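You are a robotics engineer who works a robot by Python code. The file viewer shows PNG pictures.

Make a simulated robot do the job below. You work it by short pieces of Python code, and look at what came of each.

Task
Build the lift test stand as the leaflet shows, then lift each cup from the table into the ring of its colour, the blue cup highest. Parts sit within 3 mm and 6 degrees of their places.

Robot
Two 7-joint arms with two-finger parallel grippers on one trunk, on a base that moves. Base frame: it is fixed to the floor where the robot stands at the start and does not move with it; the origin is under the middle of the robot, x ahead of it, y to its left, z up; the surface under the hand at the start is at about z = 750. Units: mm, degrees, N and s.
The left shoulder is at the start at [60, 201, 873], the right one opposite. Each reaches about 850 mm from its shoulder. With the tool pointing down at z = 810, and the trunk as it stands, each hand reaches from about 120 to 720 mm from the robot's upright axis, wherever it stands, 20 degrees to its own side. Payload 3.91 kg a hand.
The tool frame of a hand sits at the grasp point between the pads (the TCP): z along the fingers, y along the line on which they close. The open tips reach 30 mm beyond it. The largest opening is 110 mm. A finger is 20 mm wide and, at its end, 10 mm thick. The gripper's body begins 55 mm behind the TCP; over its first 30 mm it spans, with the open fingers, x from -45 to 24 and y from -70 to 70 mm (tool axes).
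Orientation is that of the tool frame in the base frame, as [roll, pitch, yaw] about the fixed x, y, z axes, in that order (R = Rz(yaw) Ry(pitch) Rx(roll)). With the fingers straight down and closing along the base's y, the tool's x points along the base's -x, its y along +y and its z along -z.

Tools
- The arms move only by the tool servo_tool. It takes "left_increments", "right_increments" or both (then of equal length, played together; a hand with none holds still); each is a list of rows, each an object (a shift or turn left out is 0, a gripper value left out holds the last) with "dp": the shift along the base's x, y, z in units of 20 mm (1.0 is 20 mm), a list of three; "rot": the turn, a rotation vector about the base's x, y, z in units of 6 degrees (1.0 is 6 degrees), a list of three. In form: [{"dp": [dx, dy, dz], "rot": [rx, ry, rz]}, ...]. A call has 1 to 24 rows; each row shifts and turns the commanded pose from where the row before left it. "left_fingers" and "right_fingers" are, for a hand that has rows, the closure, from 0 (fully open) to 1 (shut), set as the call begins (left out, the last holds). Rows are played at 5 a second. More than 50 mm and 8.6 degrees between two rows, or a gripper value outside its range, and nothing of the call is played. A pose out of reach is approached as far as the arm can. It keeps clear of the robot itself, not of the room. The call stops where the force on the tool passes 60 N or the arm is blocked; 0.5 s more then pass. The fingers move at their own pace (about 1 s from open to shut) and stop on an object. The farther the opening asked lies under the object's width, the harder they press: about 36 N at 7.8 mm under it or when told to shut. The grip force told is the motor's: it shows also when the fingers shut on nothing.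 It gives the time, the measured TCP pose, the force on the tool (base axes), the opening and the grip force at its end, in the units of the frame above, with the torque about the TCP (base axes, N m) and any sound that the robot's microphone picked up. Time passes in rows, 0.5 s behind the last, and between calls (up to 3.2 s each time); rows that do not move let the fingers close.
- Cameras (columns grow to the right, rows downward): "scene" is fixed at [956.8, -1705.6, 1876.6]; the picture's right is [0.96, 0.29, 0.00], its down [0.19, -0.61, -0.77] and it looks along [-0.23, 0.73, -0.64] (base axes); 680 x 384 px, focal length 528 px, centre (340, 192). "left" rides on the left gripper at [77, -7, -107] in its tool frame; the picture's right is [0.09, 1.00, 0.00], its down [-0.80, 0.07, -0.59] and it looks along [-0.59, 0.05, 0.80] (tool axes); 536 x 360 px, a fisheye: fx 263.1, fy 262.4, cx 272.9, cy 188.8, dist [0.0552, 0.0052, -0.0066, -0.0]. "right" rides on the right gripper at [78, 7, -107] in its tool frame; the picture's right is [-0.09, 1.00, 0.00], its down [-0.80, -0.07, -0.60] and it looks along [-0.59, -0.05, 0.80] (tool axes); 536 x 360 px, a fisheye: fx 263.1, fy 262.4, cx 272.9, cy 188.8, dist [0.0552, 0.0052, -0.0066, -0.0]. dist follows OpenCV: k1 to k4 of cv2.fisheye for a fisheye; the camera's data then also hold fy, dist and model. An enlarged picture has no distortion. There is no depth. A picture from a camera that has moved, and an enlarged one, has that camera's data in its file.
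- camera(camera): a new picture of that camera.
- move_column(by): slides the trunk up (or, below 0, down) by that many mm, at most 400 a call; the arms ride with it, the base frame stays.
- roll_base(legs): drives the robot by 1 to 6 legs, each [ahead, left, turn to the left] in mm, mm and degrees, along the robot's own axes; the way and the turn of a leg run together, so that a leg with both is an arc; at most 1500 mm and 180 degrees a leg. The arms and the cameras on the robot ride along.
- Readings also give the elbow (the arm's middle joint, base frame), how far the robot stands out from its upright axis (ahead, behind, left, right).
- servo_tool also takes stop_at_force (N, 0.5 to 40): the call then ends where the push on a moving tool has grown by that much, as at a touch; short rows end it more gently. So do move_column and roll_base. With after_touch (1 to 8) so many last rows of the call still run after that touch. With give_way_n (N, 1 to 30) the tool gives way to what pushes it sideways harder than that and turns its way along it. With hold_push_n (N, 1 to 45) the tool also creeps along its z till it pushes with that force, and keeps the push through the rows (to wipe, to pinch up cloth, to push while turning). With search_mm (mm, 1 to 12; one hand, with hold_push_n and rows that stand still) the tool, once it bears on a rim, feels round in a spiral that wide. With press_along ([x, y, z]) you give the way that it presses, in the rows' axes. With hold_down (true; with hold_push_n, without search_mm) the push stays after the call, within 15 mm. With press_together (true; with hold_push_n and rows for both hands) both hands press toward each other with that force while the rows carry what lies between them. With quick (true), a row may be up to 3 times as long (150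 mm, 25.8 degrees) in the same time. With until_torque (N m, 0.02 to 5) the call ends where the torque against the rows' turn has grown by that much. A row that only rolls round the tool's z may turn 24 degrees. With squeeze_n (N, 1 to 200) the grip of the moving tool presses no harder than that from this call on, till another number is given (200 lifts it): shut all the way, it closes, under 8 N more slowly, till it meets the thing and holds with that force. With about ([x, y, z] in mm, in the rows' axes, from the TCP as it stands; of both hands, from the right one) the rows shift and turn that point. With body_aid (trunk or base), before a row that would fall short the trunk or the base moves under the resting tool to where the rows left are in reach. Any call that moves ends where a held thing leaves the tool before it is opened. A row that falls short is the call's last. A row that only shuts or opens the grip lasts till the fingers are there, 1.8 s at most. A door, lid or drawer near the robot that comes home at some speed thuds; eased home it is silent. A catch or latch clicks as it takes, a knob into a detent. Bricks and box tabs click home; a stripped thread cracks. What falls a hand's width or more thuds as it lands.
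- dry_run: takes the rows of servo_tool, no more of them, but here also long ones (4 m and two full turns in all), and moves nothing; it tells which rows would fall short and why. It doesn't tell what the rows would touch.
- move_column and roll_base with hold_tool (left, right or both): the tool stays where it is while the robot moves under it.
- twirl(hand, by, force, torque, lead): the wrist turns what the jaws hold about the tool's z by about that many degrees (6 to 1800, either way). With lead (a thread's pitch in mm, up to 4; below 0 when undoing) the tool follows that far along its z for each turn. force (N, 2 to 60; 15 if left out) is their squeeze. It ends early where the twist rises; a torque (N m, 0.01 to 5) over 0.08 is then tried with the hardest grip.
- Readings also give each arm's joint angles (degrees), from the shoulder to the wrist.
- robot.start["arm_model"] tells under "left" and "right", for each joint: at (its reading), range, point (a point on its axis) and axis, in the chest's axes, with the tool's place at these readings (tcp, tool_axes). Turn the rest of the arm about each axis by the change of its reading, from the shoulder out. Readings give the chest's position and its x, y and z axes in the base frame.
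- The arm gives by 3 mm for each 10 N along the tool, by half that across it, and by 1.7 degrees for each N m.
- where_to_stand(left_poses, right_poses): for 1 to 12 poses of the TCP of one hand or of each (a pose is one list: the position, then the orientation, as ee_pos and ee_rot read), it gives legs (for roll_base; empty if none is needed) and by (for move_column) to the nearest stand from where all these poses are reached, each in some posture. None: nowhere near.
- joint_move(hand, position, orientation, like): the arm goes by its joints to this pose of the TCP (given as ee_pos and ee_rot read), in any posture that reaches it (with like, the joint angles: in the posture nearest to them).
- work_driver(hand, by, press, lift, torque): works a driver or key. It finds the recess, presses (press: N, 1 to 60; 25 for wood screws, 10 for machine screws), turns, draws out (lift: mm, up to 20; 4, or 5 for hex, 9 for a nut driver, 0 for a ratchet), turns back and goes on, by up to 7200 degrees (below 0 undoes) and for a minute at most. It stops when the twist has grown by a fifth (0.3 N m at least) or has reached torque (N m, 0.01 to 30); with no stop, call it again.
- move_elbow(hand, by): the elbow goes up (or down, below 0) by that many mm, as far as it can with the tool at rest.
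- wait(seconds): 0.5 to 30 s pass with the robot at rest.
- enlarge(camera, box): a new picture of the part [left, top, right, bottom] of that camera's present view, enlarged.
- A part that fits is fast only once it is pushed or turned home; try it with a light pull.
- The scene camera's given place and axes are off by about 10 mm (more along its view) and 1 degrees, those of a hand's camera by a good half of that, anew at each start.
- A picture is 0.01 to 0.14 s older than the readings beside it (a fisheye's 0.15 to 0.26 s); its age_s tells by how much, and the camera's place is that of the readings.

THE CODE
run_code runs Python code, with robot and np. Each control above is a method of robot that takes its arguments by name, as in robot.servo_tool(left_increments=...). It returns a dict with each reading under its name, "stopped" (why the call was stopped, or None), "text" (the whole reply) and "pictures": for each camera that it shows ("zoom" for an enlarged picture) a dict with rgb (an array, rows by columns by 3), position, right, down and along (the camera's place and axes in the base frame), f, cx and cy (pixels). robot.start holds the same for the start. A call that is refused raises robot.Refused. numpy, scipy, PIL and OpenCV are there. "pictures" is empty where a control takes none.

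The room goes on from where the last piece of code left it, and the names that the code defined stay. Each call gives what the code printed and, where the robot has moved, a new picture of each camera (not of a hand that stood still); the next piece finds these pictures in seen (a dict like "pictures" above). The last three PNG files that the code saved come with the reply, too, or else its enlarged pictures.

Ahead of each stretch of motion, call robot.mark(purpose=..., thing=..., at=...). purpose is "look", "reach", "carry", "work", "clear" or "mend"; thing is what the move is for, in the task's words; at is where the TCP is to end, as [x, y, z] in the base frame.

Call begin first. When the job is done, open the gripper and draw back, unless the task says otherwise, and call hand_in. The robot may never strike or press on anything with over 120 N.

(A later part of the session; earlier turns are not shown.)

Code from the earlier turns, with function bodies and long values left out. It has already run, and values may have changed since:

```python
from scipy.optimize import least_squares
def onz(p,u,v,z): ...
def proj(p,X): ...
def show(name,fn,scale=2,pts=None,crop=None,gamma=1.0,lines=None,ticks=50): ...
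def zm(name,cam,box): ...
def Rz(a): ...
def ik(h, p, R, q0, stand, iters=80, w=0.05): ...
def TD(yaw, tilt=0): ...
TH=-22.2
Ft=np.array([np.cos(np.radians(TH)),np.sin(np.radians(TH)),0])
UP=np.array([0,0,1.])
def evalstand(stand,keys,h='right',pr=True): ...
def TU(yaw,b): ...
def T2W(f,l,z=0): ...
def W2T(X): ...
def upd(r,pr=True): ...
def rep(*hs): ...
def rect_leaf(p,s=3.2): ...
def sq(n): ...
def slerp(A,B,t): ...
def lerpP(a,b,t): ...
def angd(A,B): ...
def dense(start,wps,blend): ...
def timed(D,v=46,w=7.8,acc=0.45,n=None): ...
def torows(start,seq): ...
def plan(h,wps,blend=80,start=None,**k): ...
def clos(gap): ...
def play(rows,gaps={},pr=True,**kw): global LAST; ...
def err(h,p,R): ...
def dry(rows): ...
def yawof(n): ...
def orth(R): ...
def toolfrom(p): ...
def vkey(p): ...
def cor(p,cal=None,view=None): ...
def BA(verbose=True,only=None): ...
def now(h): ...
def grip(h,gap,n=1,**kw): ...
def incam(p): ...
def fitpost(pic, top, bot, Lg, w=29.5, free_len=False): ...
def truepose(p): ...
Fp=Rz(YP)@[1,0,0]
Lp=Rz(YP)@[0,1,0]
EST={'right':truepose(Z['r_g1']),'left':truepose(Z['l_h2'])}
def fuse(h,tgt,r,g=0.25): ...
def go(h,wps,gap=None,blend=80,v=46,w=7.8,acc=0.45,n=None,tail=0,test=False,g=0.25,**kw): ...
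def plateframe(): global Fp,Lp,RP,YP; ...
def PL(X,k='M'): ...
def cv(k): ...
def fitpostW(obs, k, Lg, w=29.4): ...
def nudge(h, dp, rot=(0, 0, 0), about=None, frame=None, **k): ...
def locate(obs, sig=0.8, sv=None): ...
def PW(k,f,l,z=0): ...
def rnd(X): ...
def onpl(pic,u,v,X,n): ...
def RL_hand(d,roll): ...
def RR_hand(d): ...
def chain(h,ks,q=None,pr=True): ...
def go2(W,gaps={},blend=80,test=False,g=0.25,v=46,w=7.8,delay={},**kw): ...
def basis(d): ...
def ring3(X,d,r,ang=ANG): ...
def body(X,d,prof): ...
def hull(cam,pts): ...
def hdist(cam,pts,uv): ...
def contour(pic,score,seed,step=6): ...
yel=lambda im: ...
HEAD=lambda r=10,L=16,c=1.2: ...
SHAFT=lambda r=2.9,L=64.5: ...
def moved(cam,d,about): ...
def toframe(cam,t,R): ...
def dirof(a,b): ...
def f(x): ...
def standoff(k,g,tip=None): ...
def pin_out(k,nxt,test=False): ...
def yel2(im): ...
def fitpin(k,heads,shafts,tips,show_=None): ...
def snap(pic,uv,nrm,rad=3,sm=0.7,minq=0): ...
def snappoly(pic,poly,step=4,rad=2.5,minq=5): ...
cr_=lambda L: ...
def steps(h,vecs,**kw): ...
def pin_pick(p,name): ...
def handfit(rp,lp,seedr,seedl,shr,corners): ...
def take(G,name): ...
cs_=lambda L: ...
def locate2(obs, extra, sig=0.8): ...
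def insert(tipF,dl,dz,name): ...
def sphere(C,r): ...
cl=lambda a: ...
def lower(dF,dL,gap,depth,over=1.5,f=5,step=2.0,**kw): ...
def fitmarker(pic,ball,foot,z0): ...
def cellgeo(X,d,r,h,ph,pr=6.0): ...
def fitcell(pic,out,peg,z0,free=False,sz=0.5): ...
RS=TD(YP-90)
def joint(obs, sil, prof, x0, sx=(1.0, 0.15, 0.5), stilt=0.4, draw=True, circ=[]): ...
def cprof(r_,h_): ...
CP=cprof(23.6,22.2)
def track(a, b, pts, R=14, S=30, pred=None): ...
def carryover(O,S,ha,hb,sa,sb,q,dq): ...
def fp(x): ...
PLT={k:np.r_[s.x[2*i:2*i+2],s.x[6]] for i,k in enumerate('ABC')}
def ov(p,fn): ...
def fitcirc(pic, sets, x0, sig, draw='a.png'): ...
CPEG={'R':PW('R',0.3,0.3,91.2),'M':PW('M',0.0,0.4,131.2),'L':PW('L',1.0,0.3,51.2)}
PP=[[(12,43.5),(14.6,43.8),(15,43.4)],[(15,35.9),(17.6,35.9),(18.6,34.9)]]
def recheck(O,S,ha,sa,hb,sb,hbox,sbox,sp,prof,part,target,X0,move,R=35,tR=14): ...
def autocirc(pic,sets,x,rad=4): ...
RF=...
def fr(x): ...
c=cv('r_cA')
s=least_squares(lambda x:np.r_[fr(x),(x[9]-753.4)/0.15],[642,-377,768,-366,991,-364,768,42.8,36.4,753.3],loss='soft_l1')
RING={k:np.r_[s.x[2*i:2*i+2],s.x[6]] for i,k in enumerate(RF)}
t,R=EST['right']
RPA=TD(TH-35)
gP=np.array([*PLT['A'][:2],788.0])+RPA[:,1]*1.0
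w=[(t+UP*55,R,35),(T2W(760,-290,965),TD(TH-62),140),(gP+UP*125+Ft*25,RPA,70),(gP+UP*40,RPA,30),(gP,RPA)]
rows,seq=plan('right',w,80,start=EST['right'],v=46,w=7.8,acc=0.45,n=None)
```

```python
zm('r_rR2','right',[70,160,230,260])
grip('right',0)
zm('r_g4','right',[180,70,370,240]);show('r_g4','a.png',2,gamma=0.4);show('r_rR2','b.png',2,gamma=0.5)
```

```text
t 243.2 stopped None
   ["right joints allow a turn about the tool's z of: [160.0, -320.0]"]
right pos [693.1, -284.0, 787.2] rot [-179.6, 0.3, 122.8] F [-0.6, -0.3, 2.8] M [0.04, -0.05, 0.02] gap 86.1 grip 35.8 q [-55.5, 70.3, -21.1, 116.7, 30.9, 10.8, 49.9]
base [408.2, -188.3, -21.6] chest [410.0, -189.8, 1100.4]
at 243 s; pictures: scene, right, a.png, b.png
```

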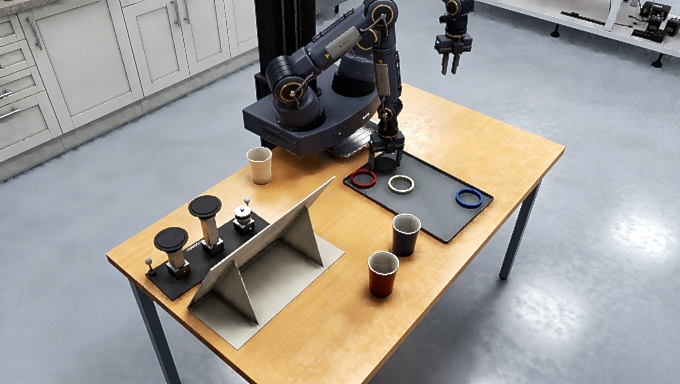

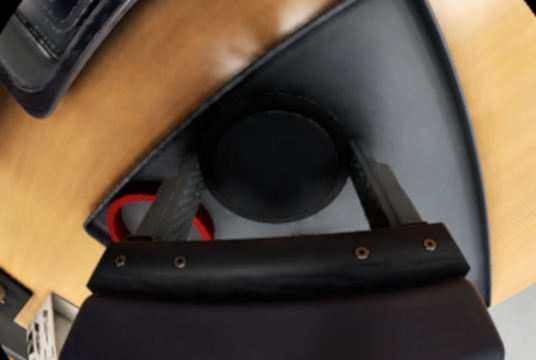

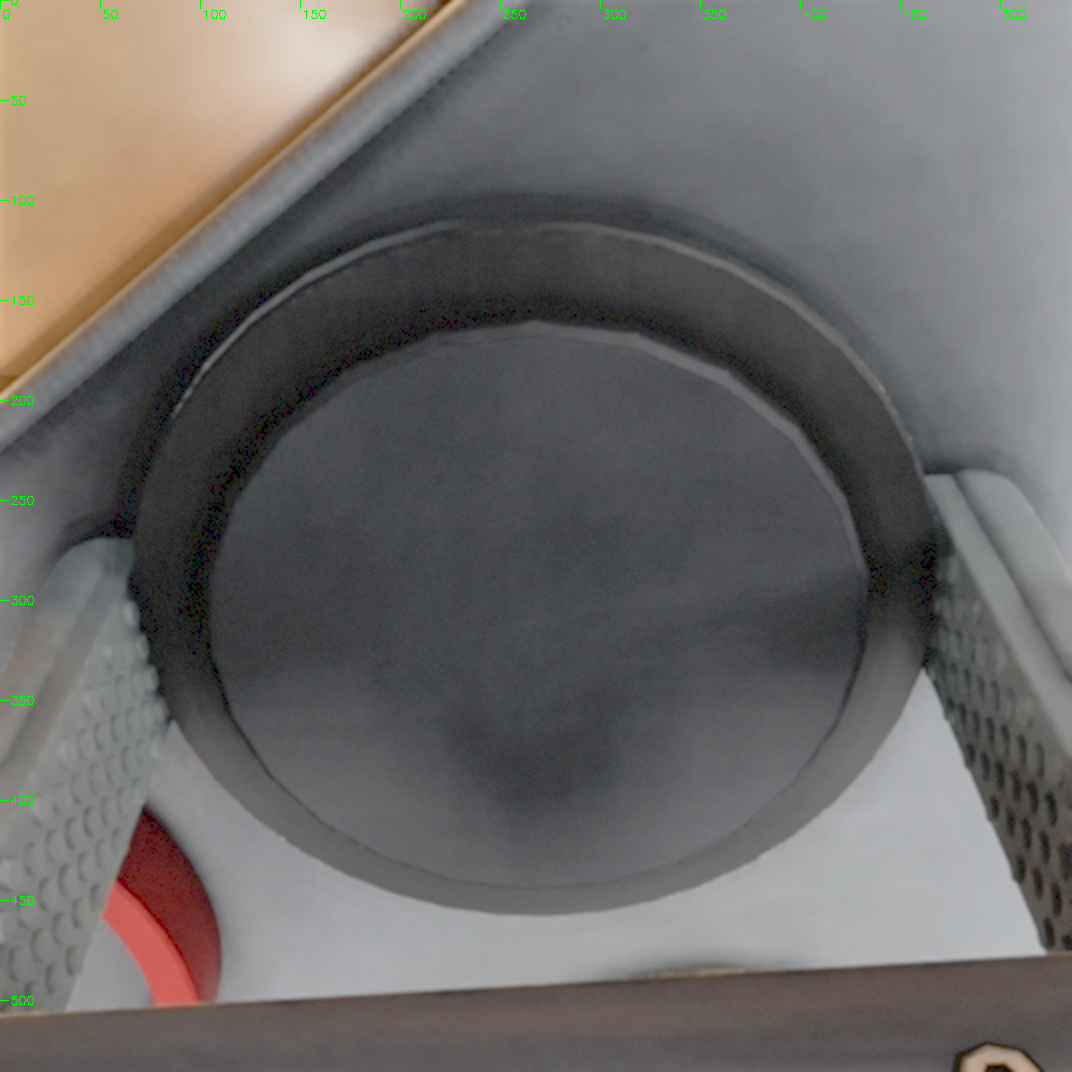

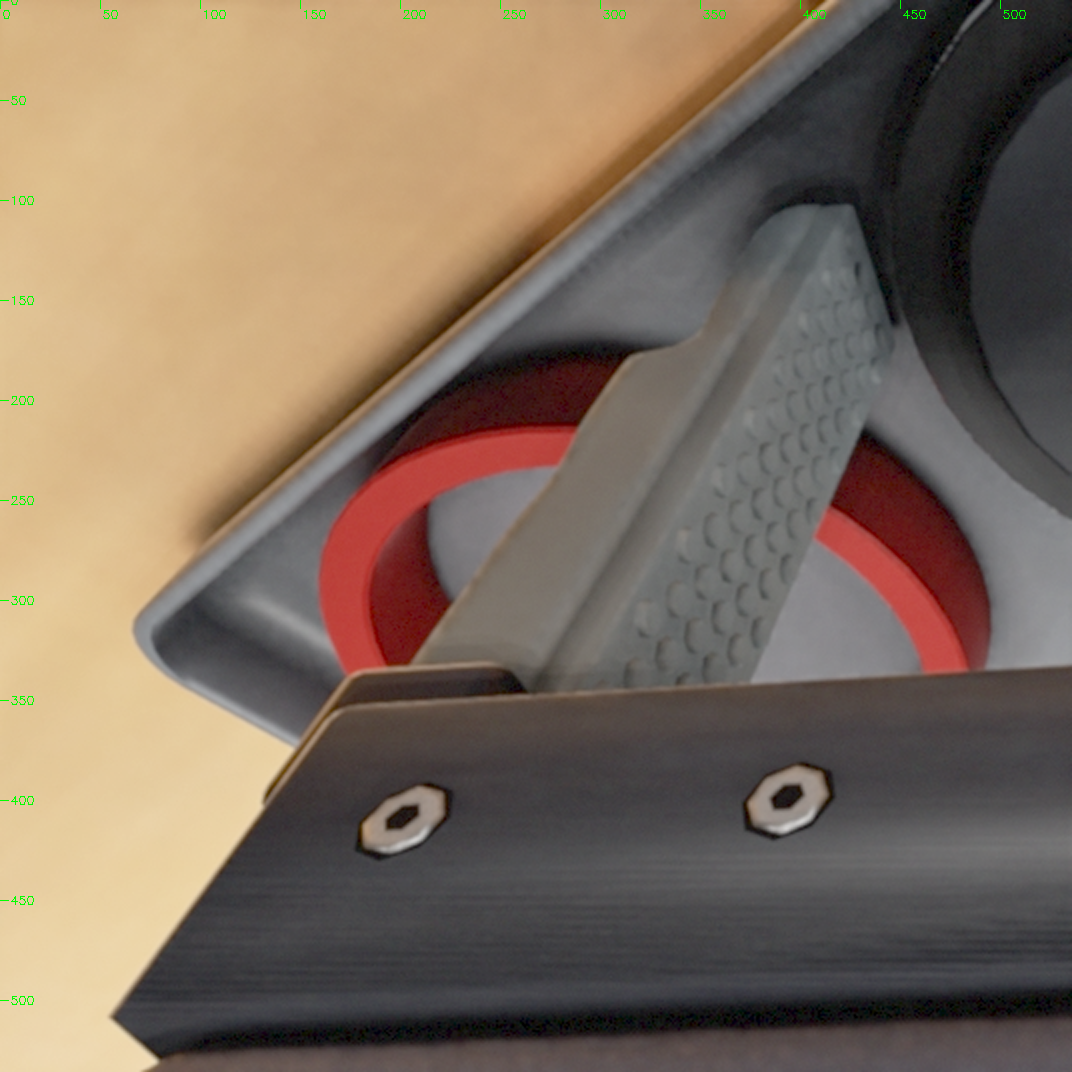

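```python
x=fitcirc('r_g4',[(15,43.7,[(540,221),(540,915),(135,570),(938,560),(755,274),(315,268),(260,818),(820,812)]),(18.2,35.7,[(535,320),(535,887),(209,600),(867,585),(435,333),(727,372)])],[0.5,0,33.9],[5,.5,.6,.4,.1,.1],draw=None)
pb=x[:3]+np.array([-0.1,0,-0.4])
t,R=EST['right']
hv=CPEG['L']+UP*7-RS@pb
w=[(t+UP*45,R,30),(t+UP*125+Ft*22,R,70),(T2W(755,-290,945),TD(TH-68),120),(np.array([hv[0],hv[1],955]),RS,50),(hv,RS)]
rows,seq=plan('right',w,80,start=EST['right'],v=46,w=7.8,acc=0.45,n=None)
print(len(rows),[W2T(s_[0]).round().tolist() for s_ in seq])
robot.mark(purpose='carry',thing='platter onto the left load cell',at=(hv-UP*17).round(1).tolist())
r=go('right',w,g=0,tail=1)
CMD=(hv.copy(),RS)
zm('r_g5','right',[160,10,390,240]);show('r_g5','a.png',2,gamma=0.6)
zm('s_g5','scene',[195,175,280,250]);show('s_g5','b.png',2,gamma=0.6)
```

```text
in tool [0.87, 0.12, 33.45, 0.37, 43.83, 35.57] [-2.1, 0.1, -0.2, -0.1, -0.3, 5.1, -1.0, -0.2, -0.7, 1.8, -2.2, 0.9, -0.1, -0.7, 0.1, 0.2, -0.7, 0.9, 1.3, -1.3]
18 [[748.0, -2.0, 798.0], [749.0, -2.0, 829.0], [759.0, -2.0, 873.0], [767.0, -25.0, 909.0], [766.0, -69.0, 920.0], [764.0, -115.0, 926.0], [762.0, -160.0, 931.0], [758.0, -206.0, 935.0], [750.0, -250.0, 940.0], [739.0, -294.0, 943.0], [722.0, -337.0, 946.0], [702.0, -378.0, 949.0], [679.0, -418.0, 950.0], [655.0, -457.0, 952.0], [632.0, -496.0, 953.0], [614.0, -526.0, 928.0], [612.0, -529.0, 898.0], [612.0, -529.0, 888.0]]
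t 248.1 stopped None
   ["right joints allow a turn about the tool's z of: [210.0, -250.0]"]
right pos [368.8, -721.4, 887.6] rot [179.8, 0.0, 64.7] F [0.7, -0.4, -0.8] M [0.03, -0.01, -0.01] gap 86.1 grip 35.6 q [27.3, 24.1, -53.3, 120.8, 31.9, 27.4, -7.4]
base [408.2, -188.3, -21.6] chest [408.3, -191.2, 1101.9]
  err [ 2.   0.1 -0.2] [-0.09, -0.18, -0.08]
at 248 s; pictures: scene, right, a.png, b.png
```

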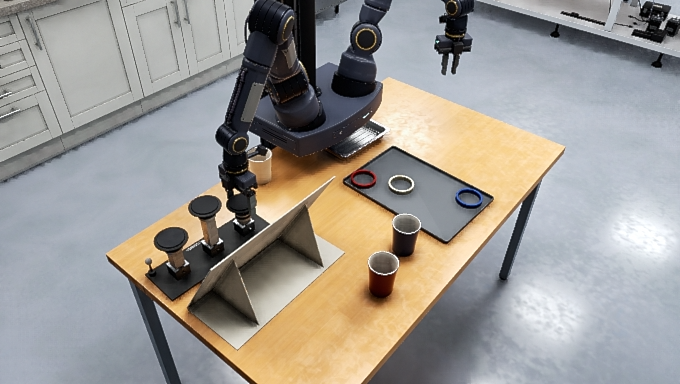

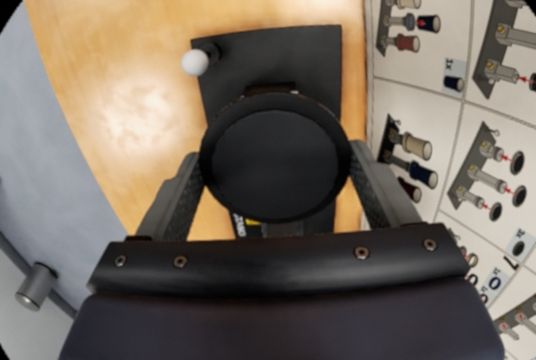

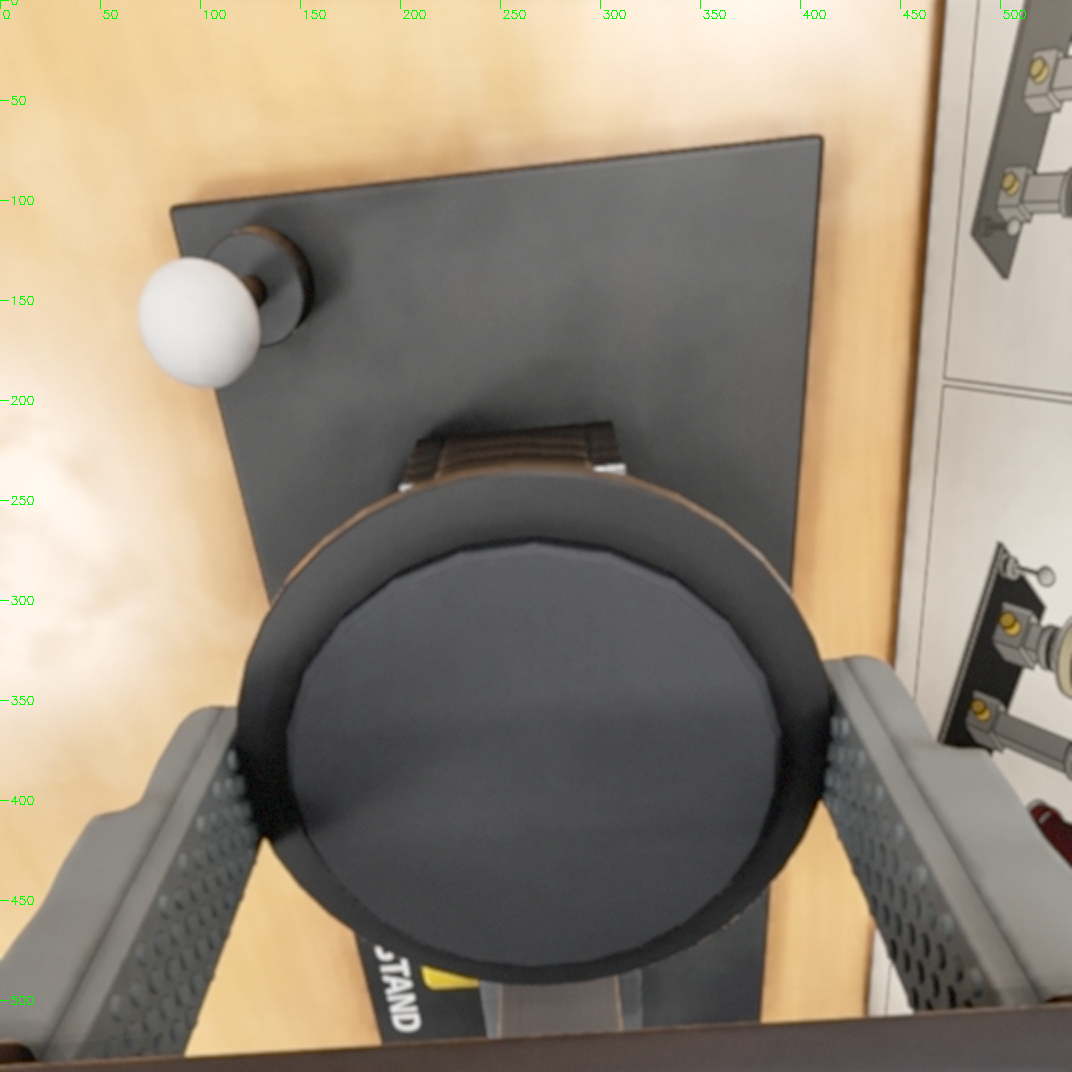

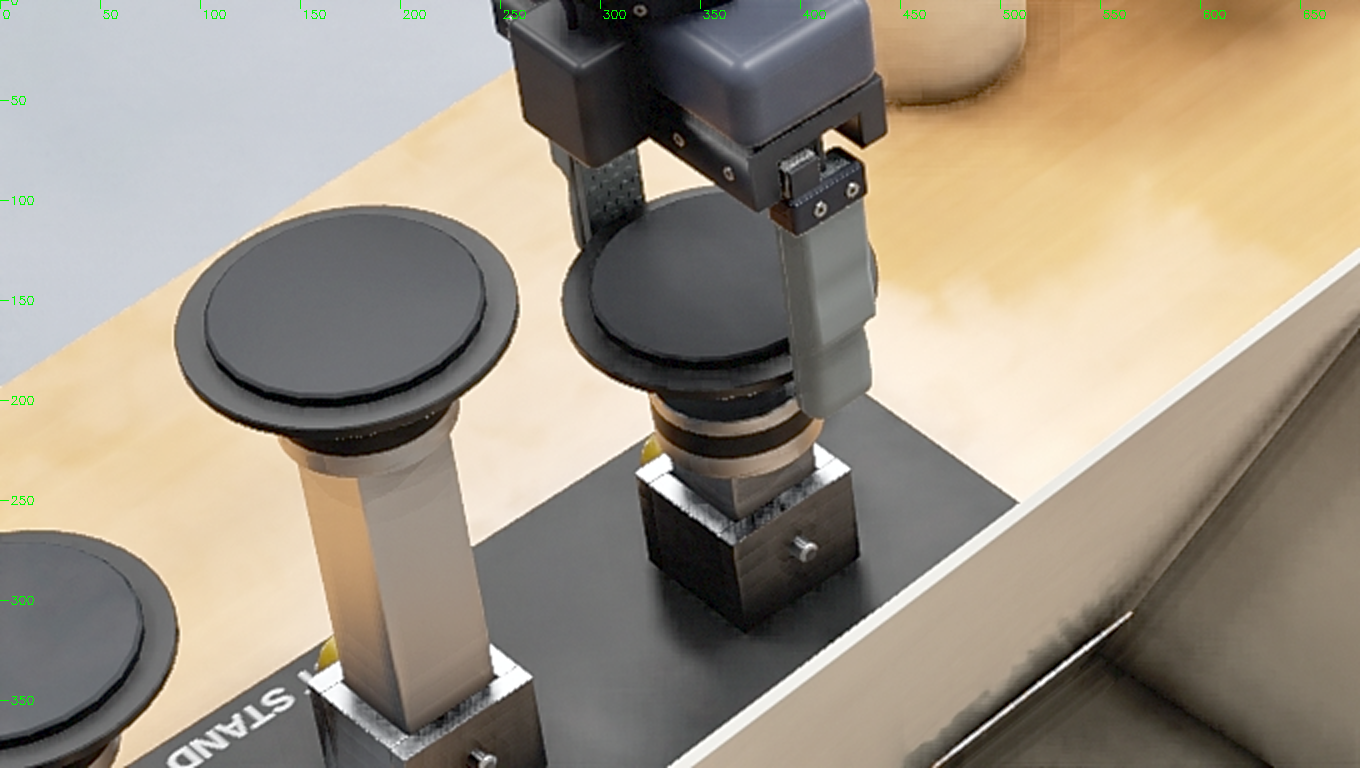

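```python
def fc(x):
    X0=PW('L',x[0],x[1],x[2])
    return np.r_[hdist(cv('r_f7'),body(X0,UP,CP[0]),np.array([(490,78),(420,55),(565,50),(395,28),(585,22)])/2),
      hdist(cv('s_f5'),body(X0,UP,CP[0]),np.array([(954,322),(1050,258),(1132,365),(1045,427),(975,398),(1112,285)])/2),
      hdist(cv('s_f5'),body(X0,UP,CP[1]),np.array([(1015,296),(1036,276),(1059,310),(1038,327)])/2),(x[2]-19)/0.3]
s=least_squares(fc,[0,0,19]);print('cell L',s.x.round(2),s.fun.round(1))
O=[('r_g5',PW('L',-22,22),399,485),('r_g5',PW('L',22,22),625,464),('r_g5','pfl',171,209),('r_g5','pbl',823,139)]
S=[('r_g5',0,[(540,464),(540,984),(237,735),(832,720),(300,560),(768,562),(320,908),(748,908)]),('r_g5',1,[(535,965),(288,750),(782,745)]),
   ('s_g5',0,[(562,297),(879,277),(585,350),(635,383),(700,396),(690,189),(648,203)]),('s_g5',1,[(590,285),(705,366),(640,351)])]
tp,pb,X,d=joint(O,S,PP,pb);off=((X-CPEG['L'])@RP);print(off.round(2),(np.degrees(d@RP)).round(2))
print('commanded',((CMD[0]+tp[1]@pb-CPEG['L'])@RP).round(2))
```

```text
cell L [ 1.5  0.5 19.5] [-1.1  0.3  1.7 -0.7  0.5  1.3  1.6  0.4 -0.  -1.8 -0.8  0.5  0.6 -1.2 -1.2  1.6]
view [-0.59, -1.17, 0.77, -0.1, 0.05, 0.07] in tool [1.06, 0.13, 32.63, 0.65, -0.2] 
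res [0.8, 0.4, -0.3, 0.8, -0.3, 0.4, -0.3, -0.4, -1.1, -0.8, -0.7, -0.6, 1.7, 0.6, 0.7, 0.3, 1.0, -1.0, 0.1, 0.6, -0.5, -0.8, -0.0, 1.1, -0.8, -1.4, 0.4, -1.0, -2.1, -0.7, -1.5, 1.0, -0.8, 0.4, 0.6, 0.3, 0.1, -0.8, 1.6, -0.7]
[ 1.1 -0.3  8. ] [-0.4  0.7 57.3]
commanded [0.1 0.2 7.4]
at 248 s; pictures: a.png, b.png
```

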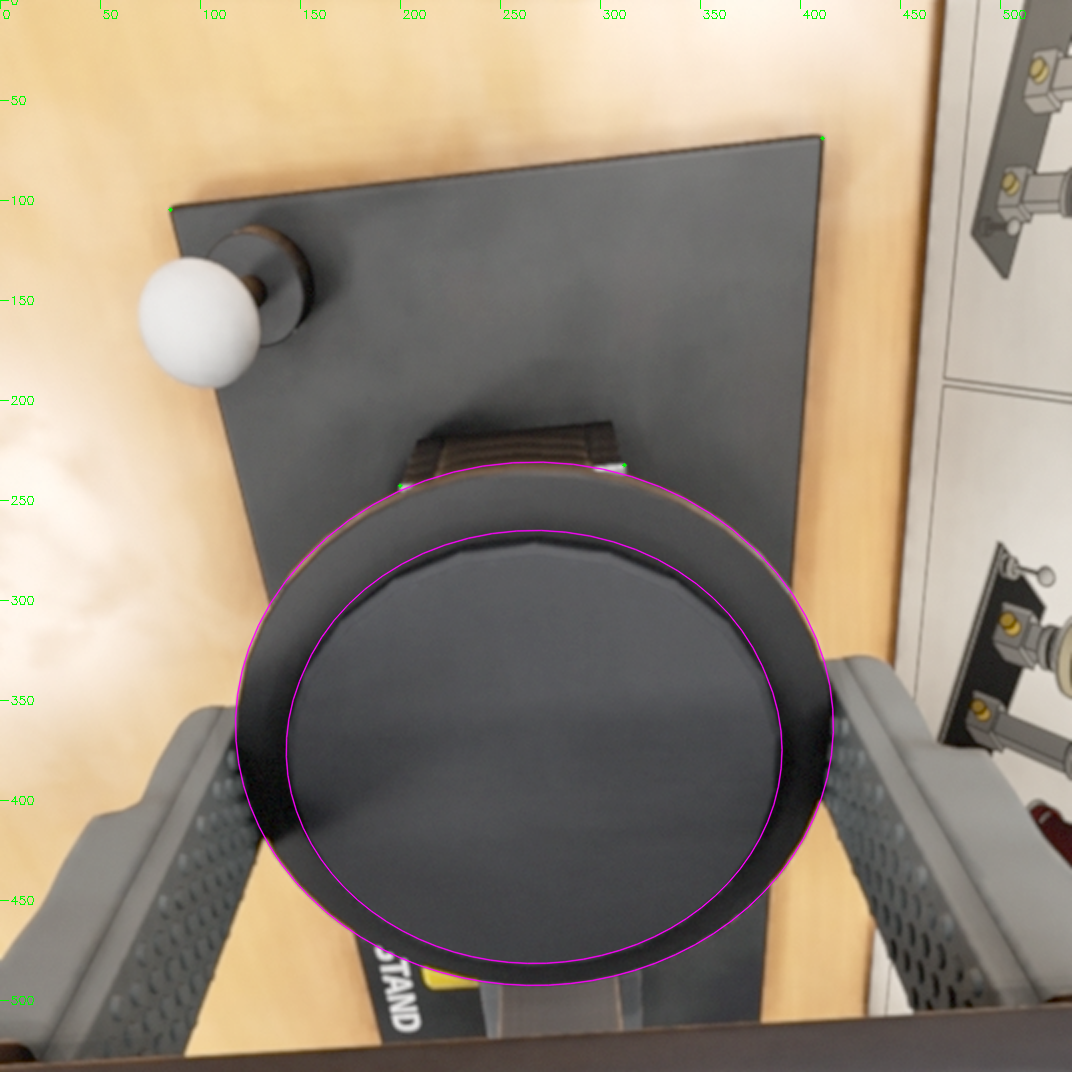

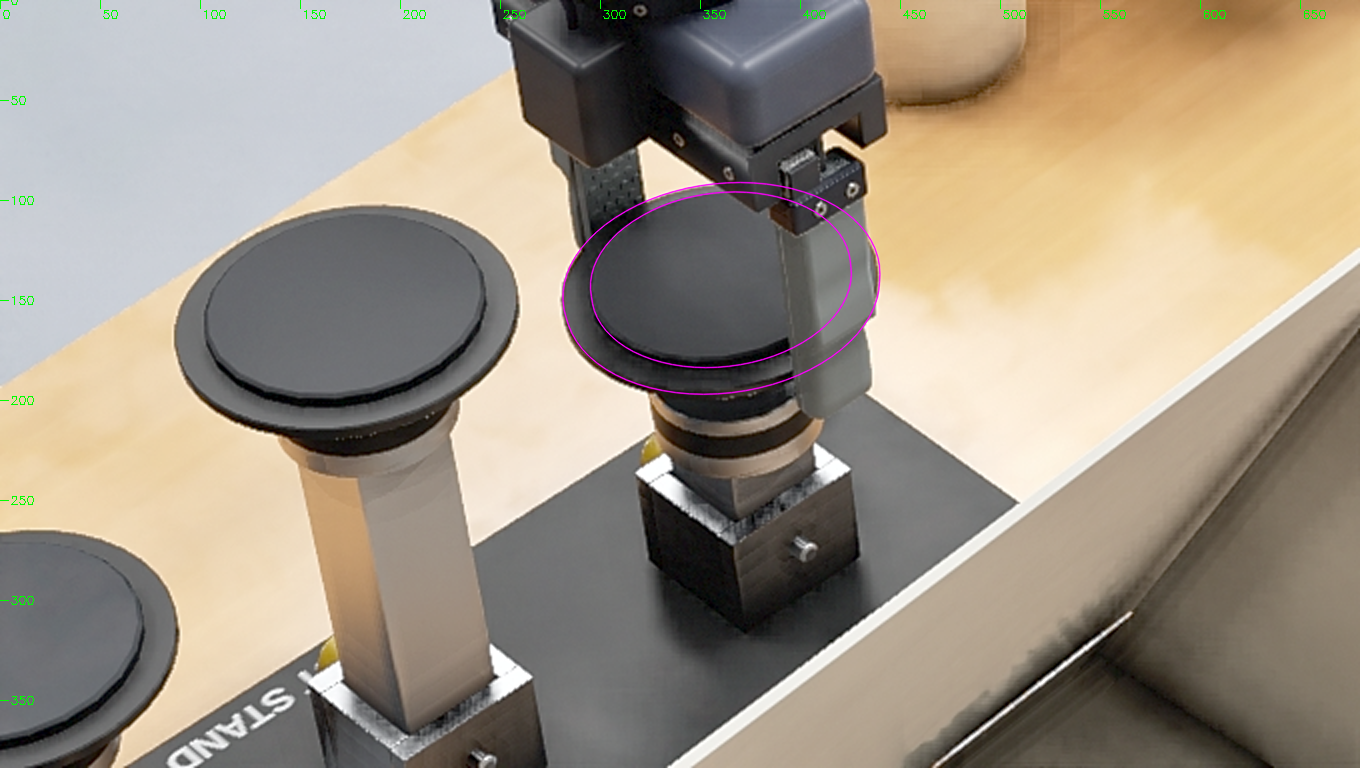

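```python
EST['right']=tp
r=steps('right',[-UP*3-Fp*0.2,-UP*3]+[-UP*1.95]*7,stop_at_force=5)
mv=-UP*18.3-Fp*0.7
O,S,pb,X,off=recheck(O[2:],S,'r_g5','s_g5','r_g6','s_g6',[160,10,390,240],[195,175,280,250],(835,198),PP,pb,CPEG['L'],X,mv,tR=14,R=30)
```

```text
t 250.5 stopped stopped in row 9 (right hand): the force on the tool changed by as much as was asked; the commanded pose now lies on the row's line, as far along as the tool got
   ["right joints allow a turn about the tool's z of: [210.0, -250.0]", "stopped in row 9 (right hand): the force on the tool changed by as much as was asked; the commanded pose now lies on the row's line, as far along as the tool got"]
right pos [366.3, -720.5, 870.3] rot [179.8, 0.0, 64.7] F [0.5, -1.0, -0.8] M [0.0, -0.02, 0.0] gap 86.1 grip 35.9 q [32.0, 26.3, -48.5, 120.8, 35.5, 24.9, -10.7]
base [408.3, -188.3, -21.6] chest [408.3, -191.2, 1101.9]
  moved [ -1.9   1.3 -18.1] of [ -0.2   0.  -19.6]
[[155.15, 224.93, 1.0], [852.62, 150.68, 1.0]] [[840.19, 242.49, 0.95]]
view [0.29, -1.17, -0.41, 0.03, -0.1, 0.08] in tool [0.99, 0.13, 32.68, 0.56, -0.25] 
res [-0.9, 0.7, 1.2, -1.1, -0.6, -0.7, -0.5, -0.5, 2.0, 1.0, 0.8, 0.3, 1.1, -0.9, 0.3, 1.9, 0.2, 0.0, 0.3, 1.3, -1.3, -1.6, 1.4, -0.9, -1.7, 0.4, -1.5, -0.5, 0.2, -0.8, 0.7, -0.3, 0.0, 0.3, 1.4, -0.8]
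offset [ -0.5   0.7 -10.2] [-0.4  0.4 57.3]
at 251 s; pictures: scene, right, a.png, b.png
```

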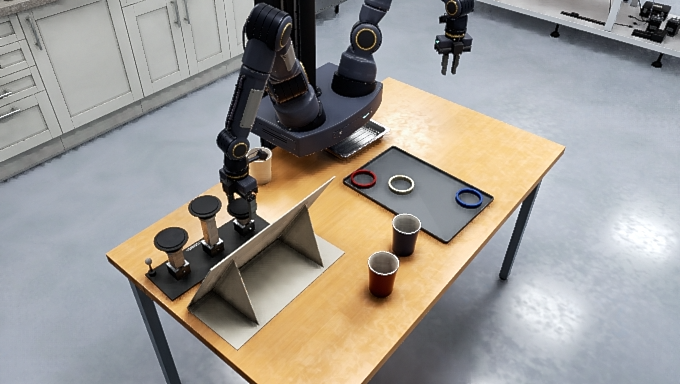

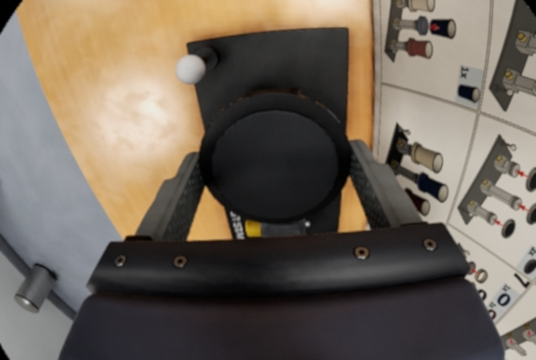

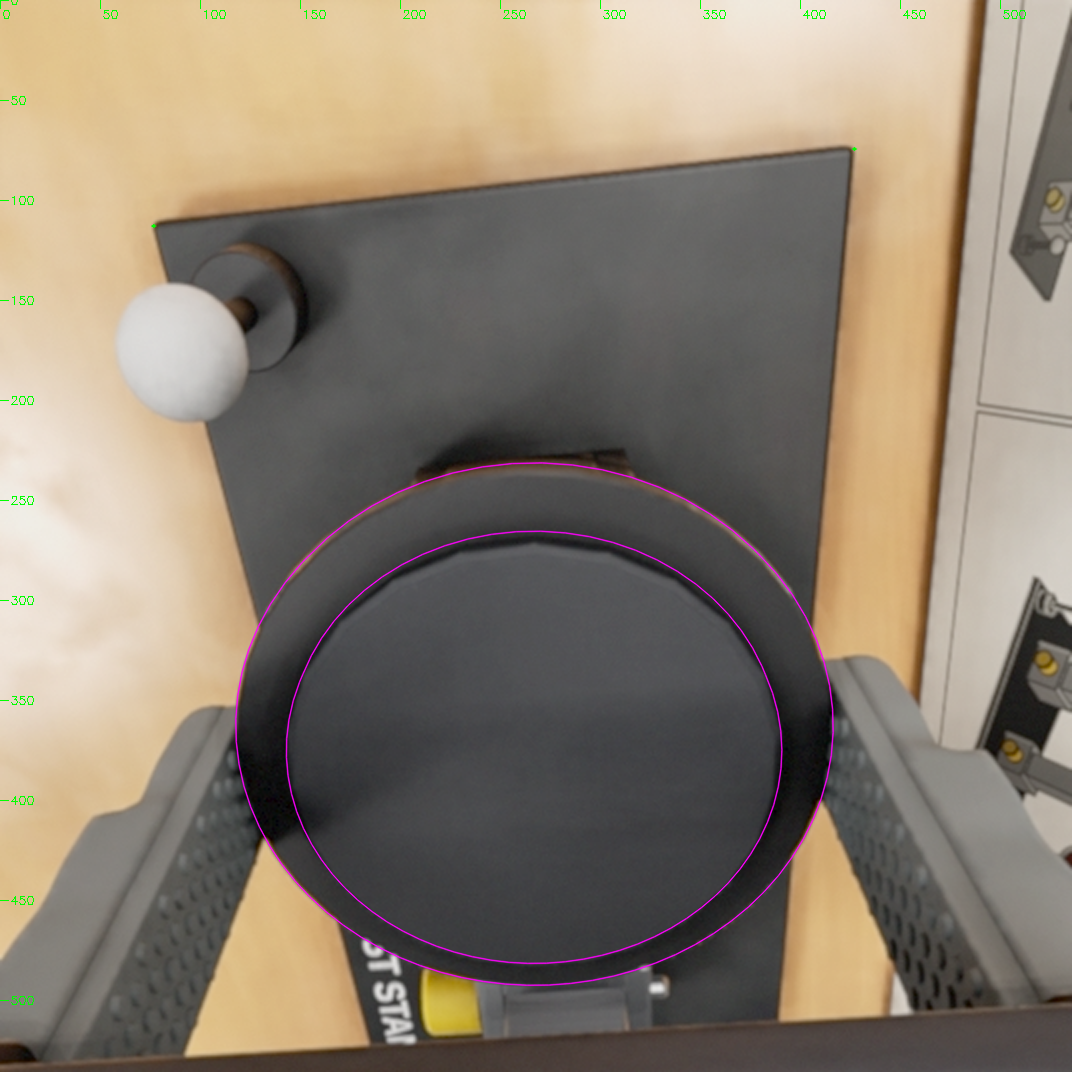

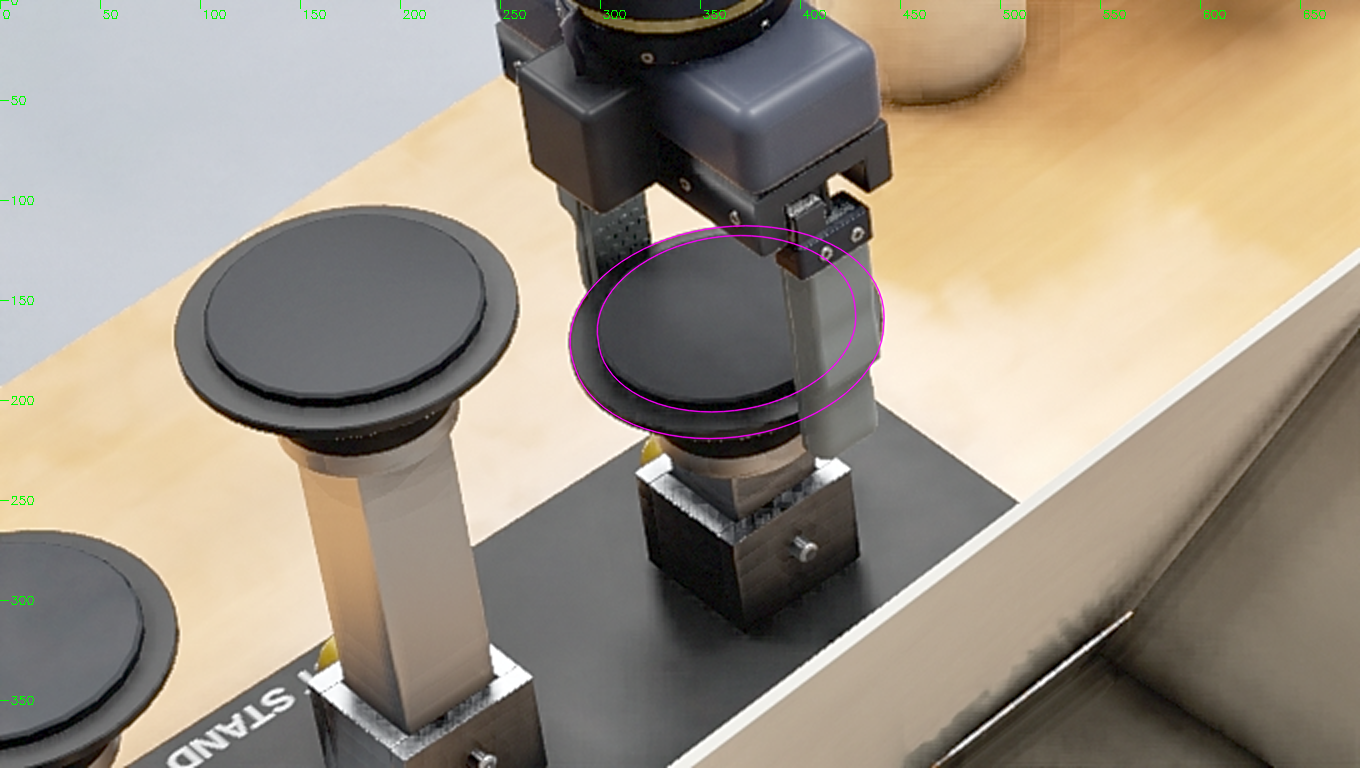

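```python
c=cv('r_rR2')
def f1(x): 
    C=np.r_[x[:2],768.6]
    return np.r_[hdist(c,ring3(C,UP,42.4),np.array([(319,590),(520,426),(380,472),(968,665),(900,553)])/2),hdist(c,ring3(C,UP,36.3),np.array([(369,600),(540,466),(922,665),(870,574)])/2),hdist(c,ring3(np.r_[x[:2],753.5],UP,42.4),np.array([(600,355),(990,620),(930,490)])/2)]
s=least_squares(f1,RING['red'][:2]);print(W2T(np.r_[s.x,0]),s.fun.round(1))
print('inner',[W2T(onz(c,u/2,v/2,763.3)).round(1)[:2] for u,v in((153,635),(300,503),(600,238),(830,50),(170,672),(300,738))])
print('outer',[W2T(onz(c,u/2,v/2,762.5)).round(1)[:2] for u,v in((133,628),(400,370),(700,112),(170,682),(290,748))])
zm('s_rr','scene',[338,163,386,197])
c=cv('s_rr')
L=[cl(proj(c,ring3(RING['red'],UP,42.4))),cl(proj(c,ring3(RING['red'],UP,36.3)))]
show('s_rr','a.png',2,gamma=0.6,lines=L)
```

```text
[ 738.  -106.6    0. ] [ 0.4  0.1 -0.2  0.3  1.8  0.7  0.1 -0.2  2.9 -1.9 -1.2 -2. ]
inner [array([ 690.9, -161.1]), array([ 692.3, -121.4]), array([695. , -57.6]), array([697.6, -20.5]), array([ 695.8, -167. ]), array([ 714.6, -166.9])]
outer [array([ 688.5, -163.1]), array([689.9, -92.5]), array([693.2, -36.9]), array([ 696.8, -170.5]), array([ 715. , -171.6])]
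at 251 s; pictures: a.png
```

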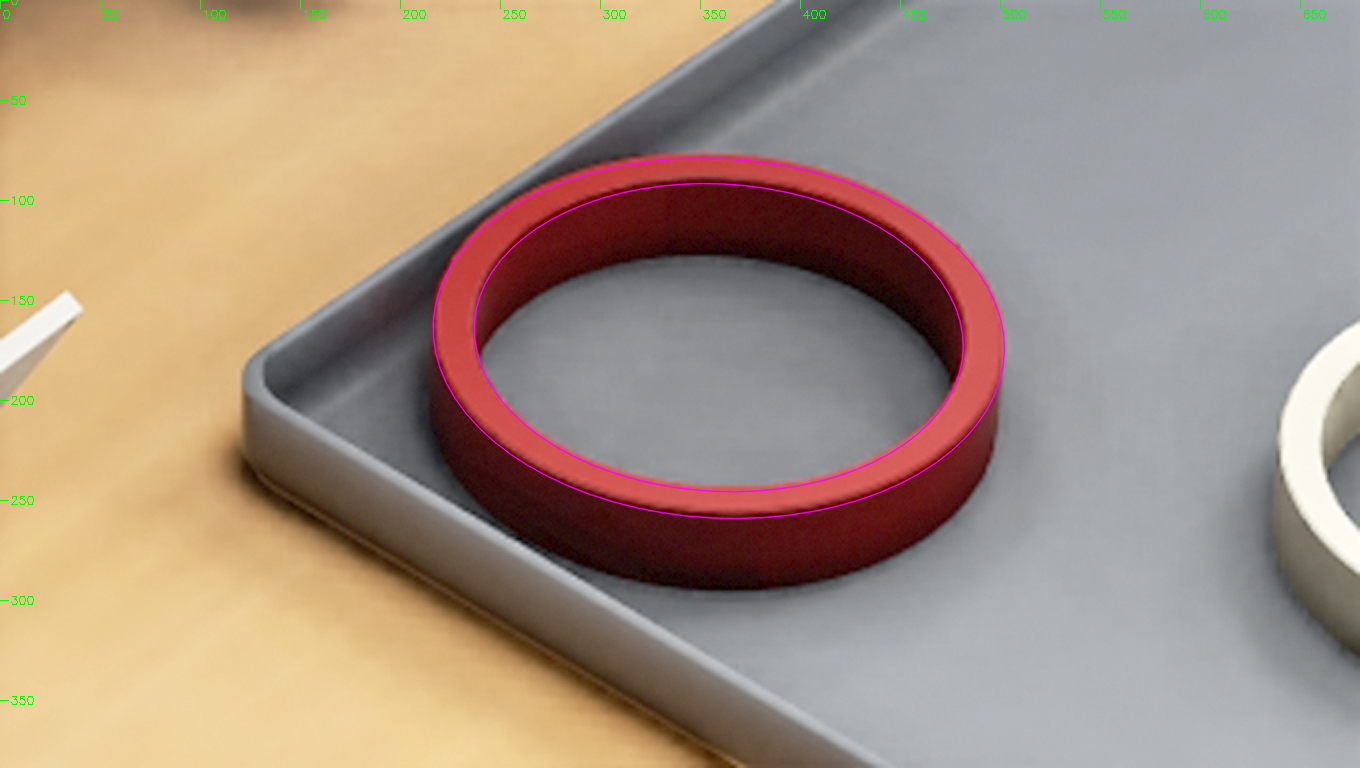

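```python
RING['red']=T2W(737.8,-107.3,768.7)
t,R=EST['right'];RR=TD(TH-37)
gR=np.array([*RING['red'][:2],789.0])+RR[:,1]*1.5
hvR=gR+UP*14
w=[(t+UP*70,R,40),(T2W(750,-300,940),TD(TH-62),120),(gR+UP*125+Ft*22,RR,60),(hvR+UP*30,RR,25),(hvR,RR)]
rows,seq=plan('right',w,80,start=EST['right'],v=46,w=7.8,acc=0.45,n=None)
print(len(rows),[W2T(s_[0]).round().tolist() for s_ in seq])
go('right',w,test=True)
```

```text
16 [[612.0, -529.0, 880.0], [612.0, -529.0, 909.0], [626.0, -505.0, 939.0], [649.0, -467.0, 940.0], [672.0, -429.0, 940.0], [695.0, -391.0, 940.0], [716.0, -351.0, 939.0], [733.0, -310.0, 937.0], [746.0, -268.0, 934.0], [754.0, -224.0, 930.0], [757.0, -180.0, 924.0], [758.0, -136.0, 915.0], [752.0, -107.0, 884.0], [742.0, -106.0, 842.0], [739.0, -106.0, 813.0], [739.0, -106.0, 803.0]]
16 rows: every row is in reach
at 251 s; pictures: scene
```

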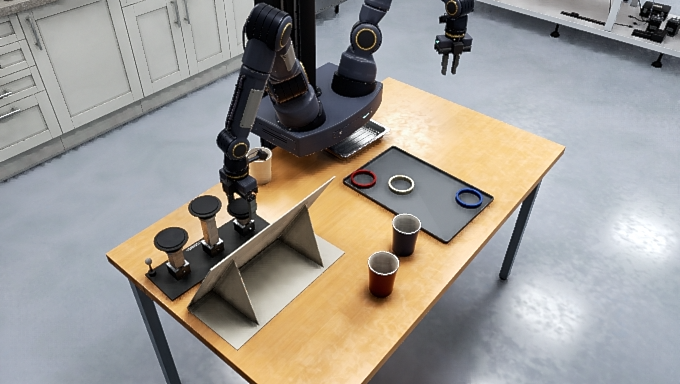

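```python
robot.mark(purpose='clear',thing='platter',at=(t+UP*70).round(1).tolist())
grip('right',101)
robot.mark(purpose='reach',thing='red ring',at=gR.round(1).tolist())
r=go('right',w,g=0,gap=96,tail=1)
zm('r_n1','right',[130,30,420,260]);show('r_n1','a.png',2,gamma=0.55)
zm('s_n1','scene',[335,153,395,197]);show('s_n1','b.png',2,gamma=0.6)
zm('s_n0','scene',[145,185,265,275]);show('s_n0','c.png',2,gamma=0.6)
```

```text
t 251.3 stopped None
   ["right joints allow a turn about the tool's z of: [210.0, -250.0]"]
right pos [367.1, -721.2, 870.7] rot [179.9, 0.0, 64.7] F [0.4, -0.5, -0.4] M [-0.01, 0.0, 0.01] gap 101.3 grip 0.0 q [32.0, 26.3, -48.6, 120.7, 35.3, 25.0, -10.7]
base [408.2, -188.3, -21.6] chest [408.3, -191.2, 1102.0]
t 255.5 stopped None
   ["right joints allow a turn about the tool's z of: [200.0, -330.0]"]
right pos [644.3, -376.8, 801.9] rot [180.0, 0.3, 120.7] F [-0.1, 0.0, 0.8] M [0.0, -0.03, -0.01] gap 96.2 grip 0.0 q [-38.6, 60.8, -20.3, 131.2, 24.0, -1.3, 40.6]
base [408.2, -188.3, -21.6] chest [410.2, -188.9, 1101.7]
  err [ 0.4  0.5 -1.1] [-0.26, -0.15, -0.1]
at 256 s; pictures: scene, right, a.png, b.png, c.png
```

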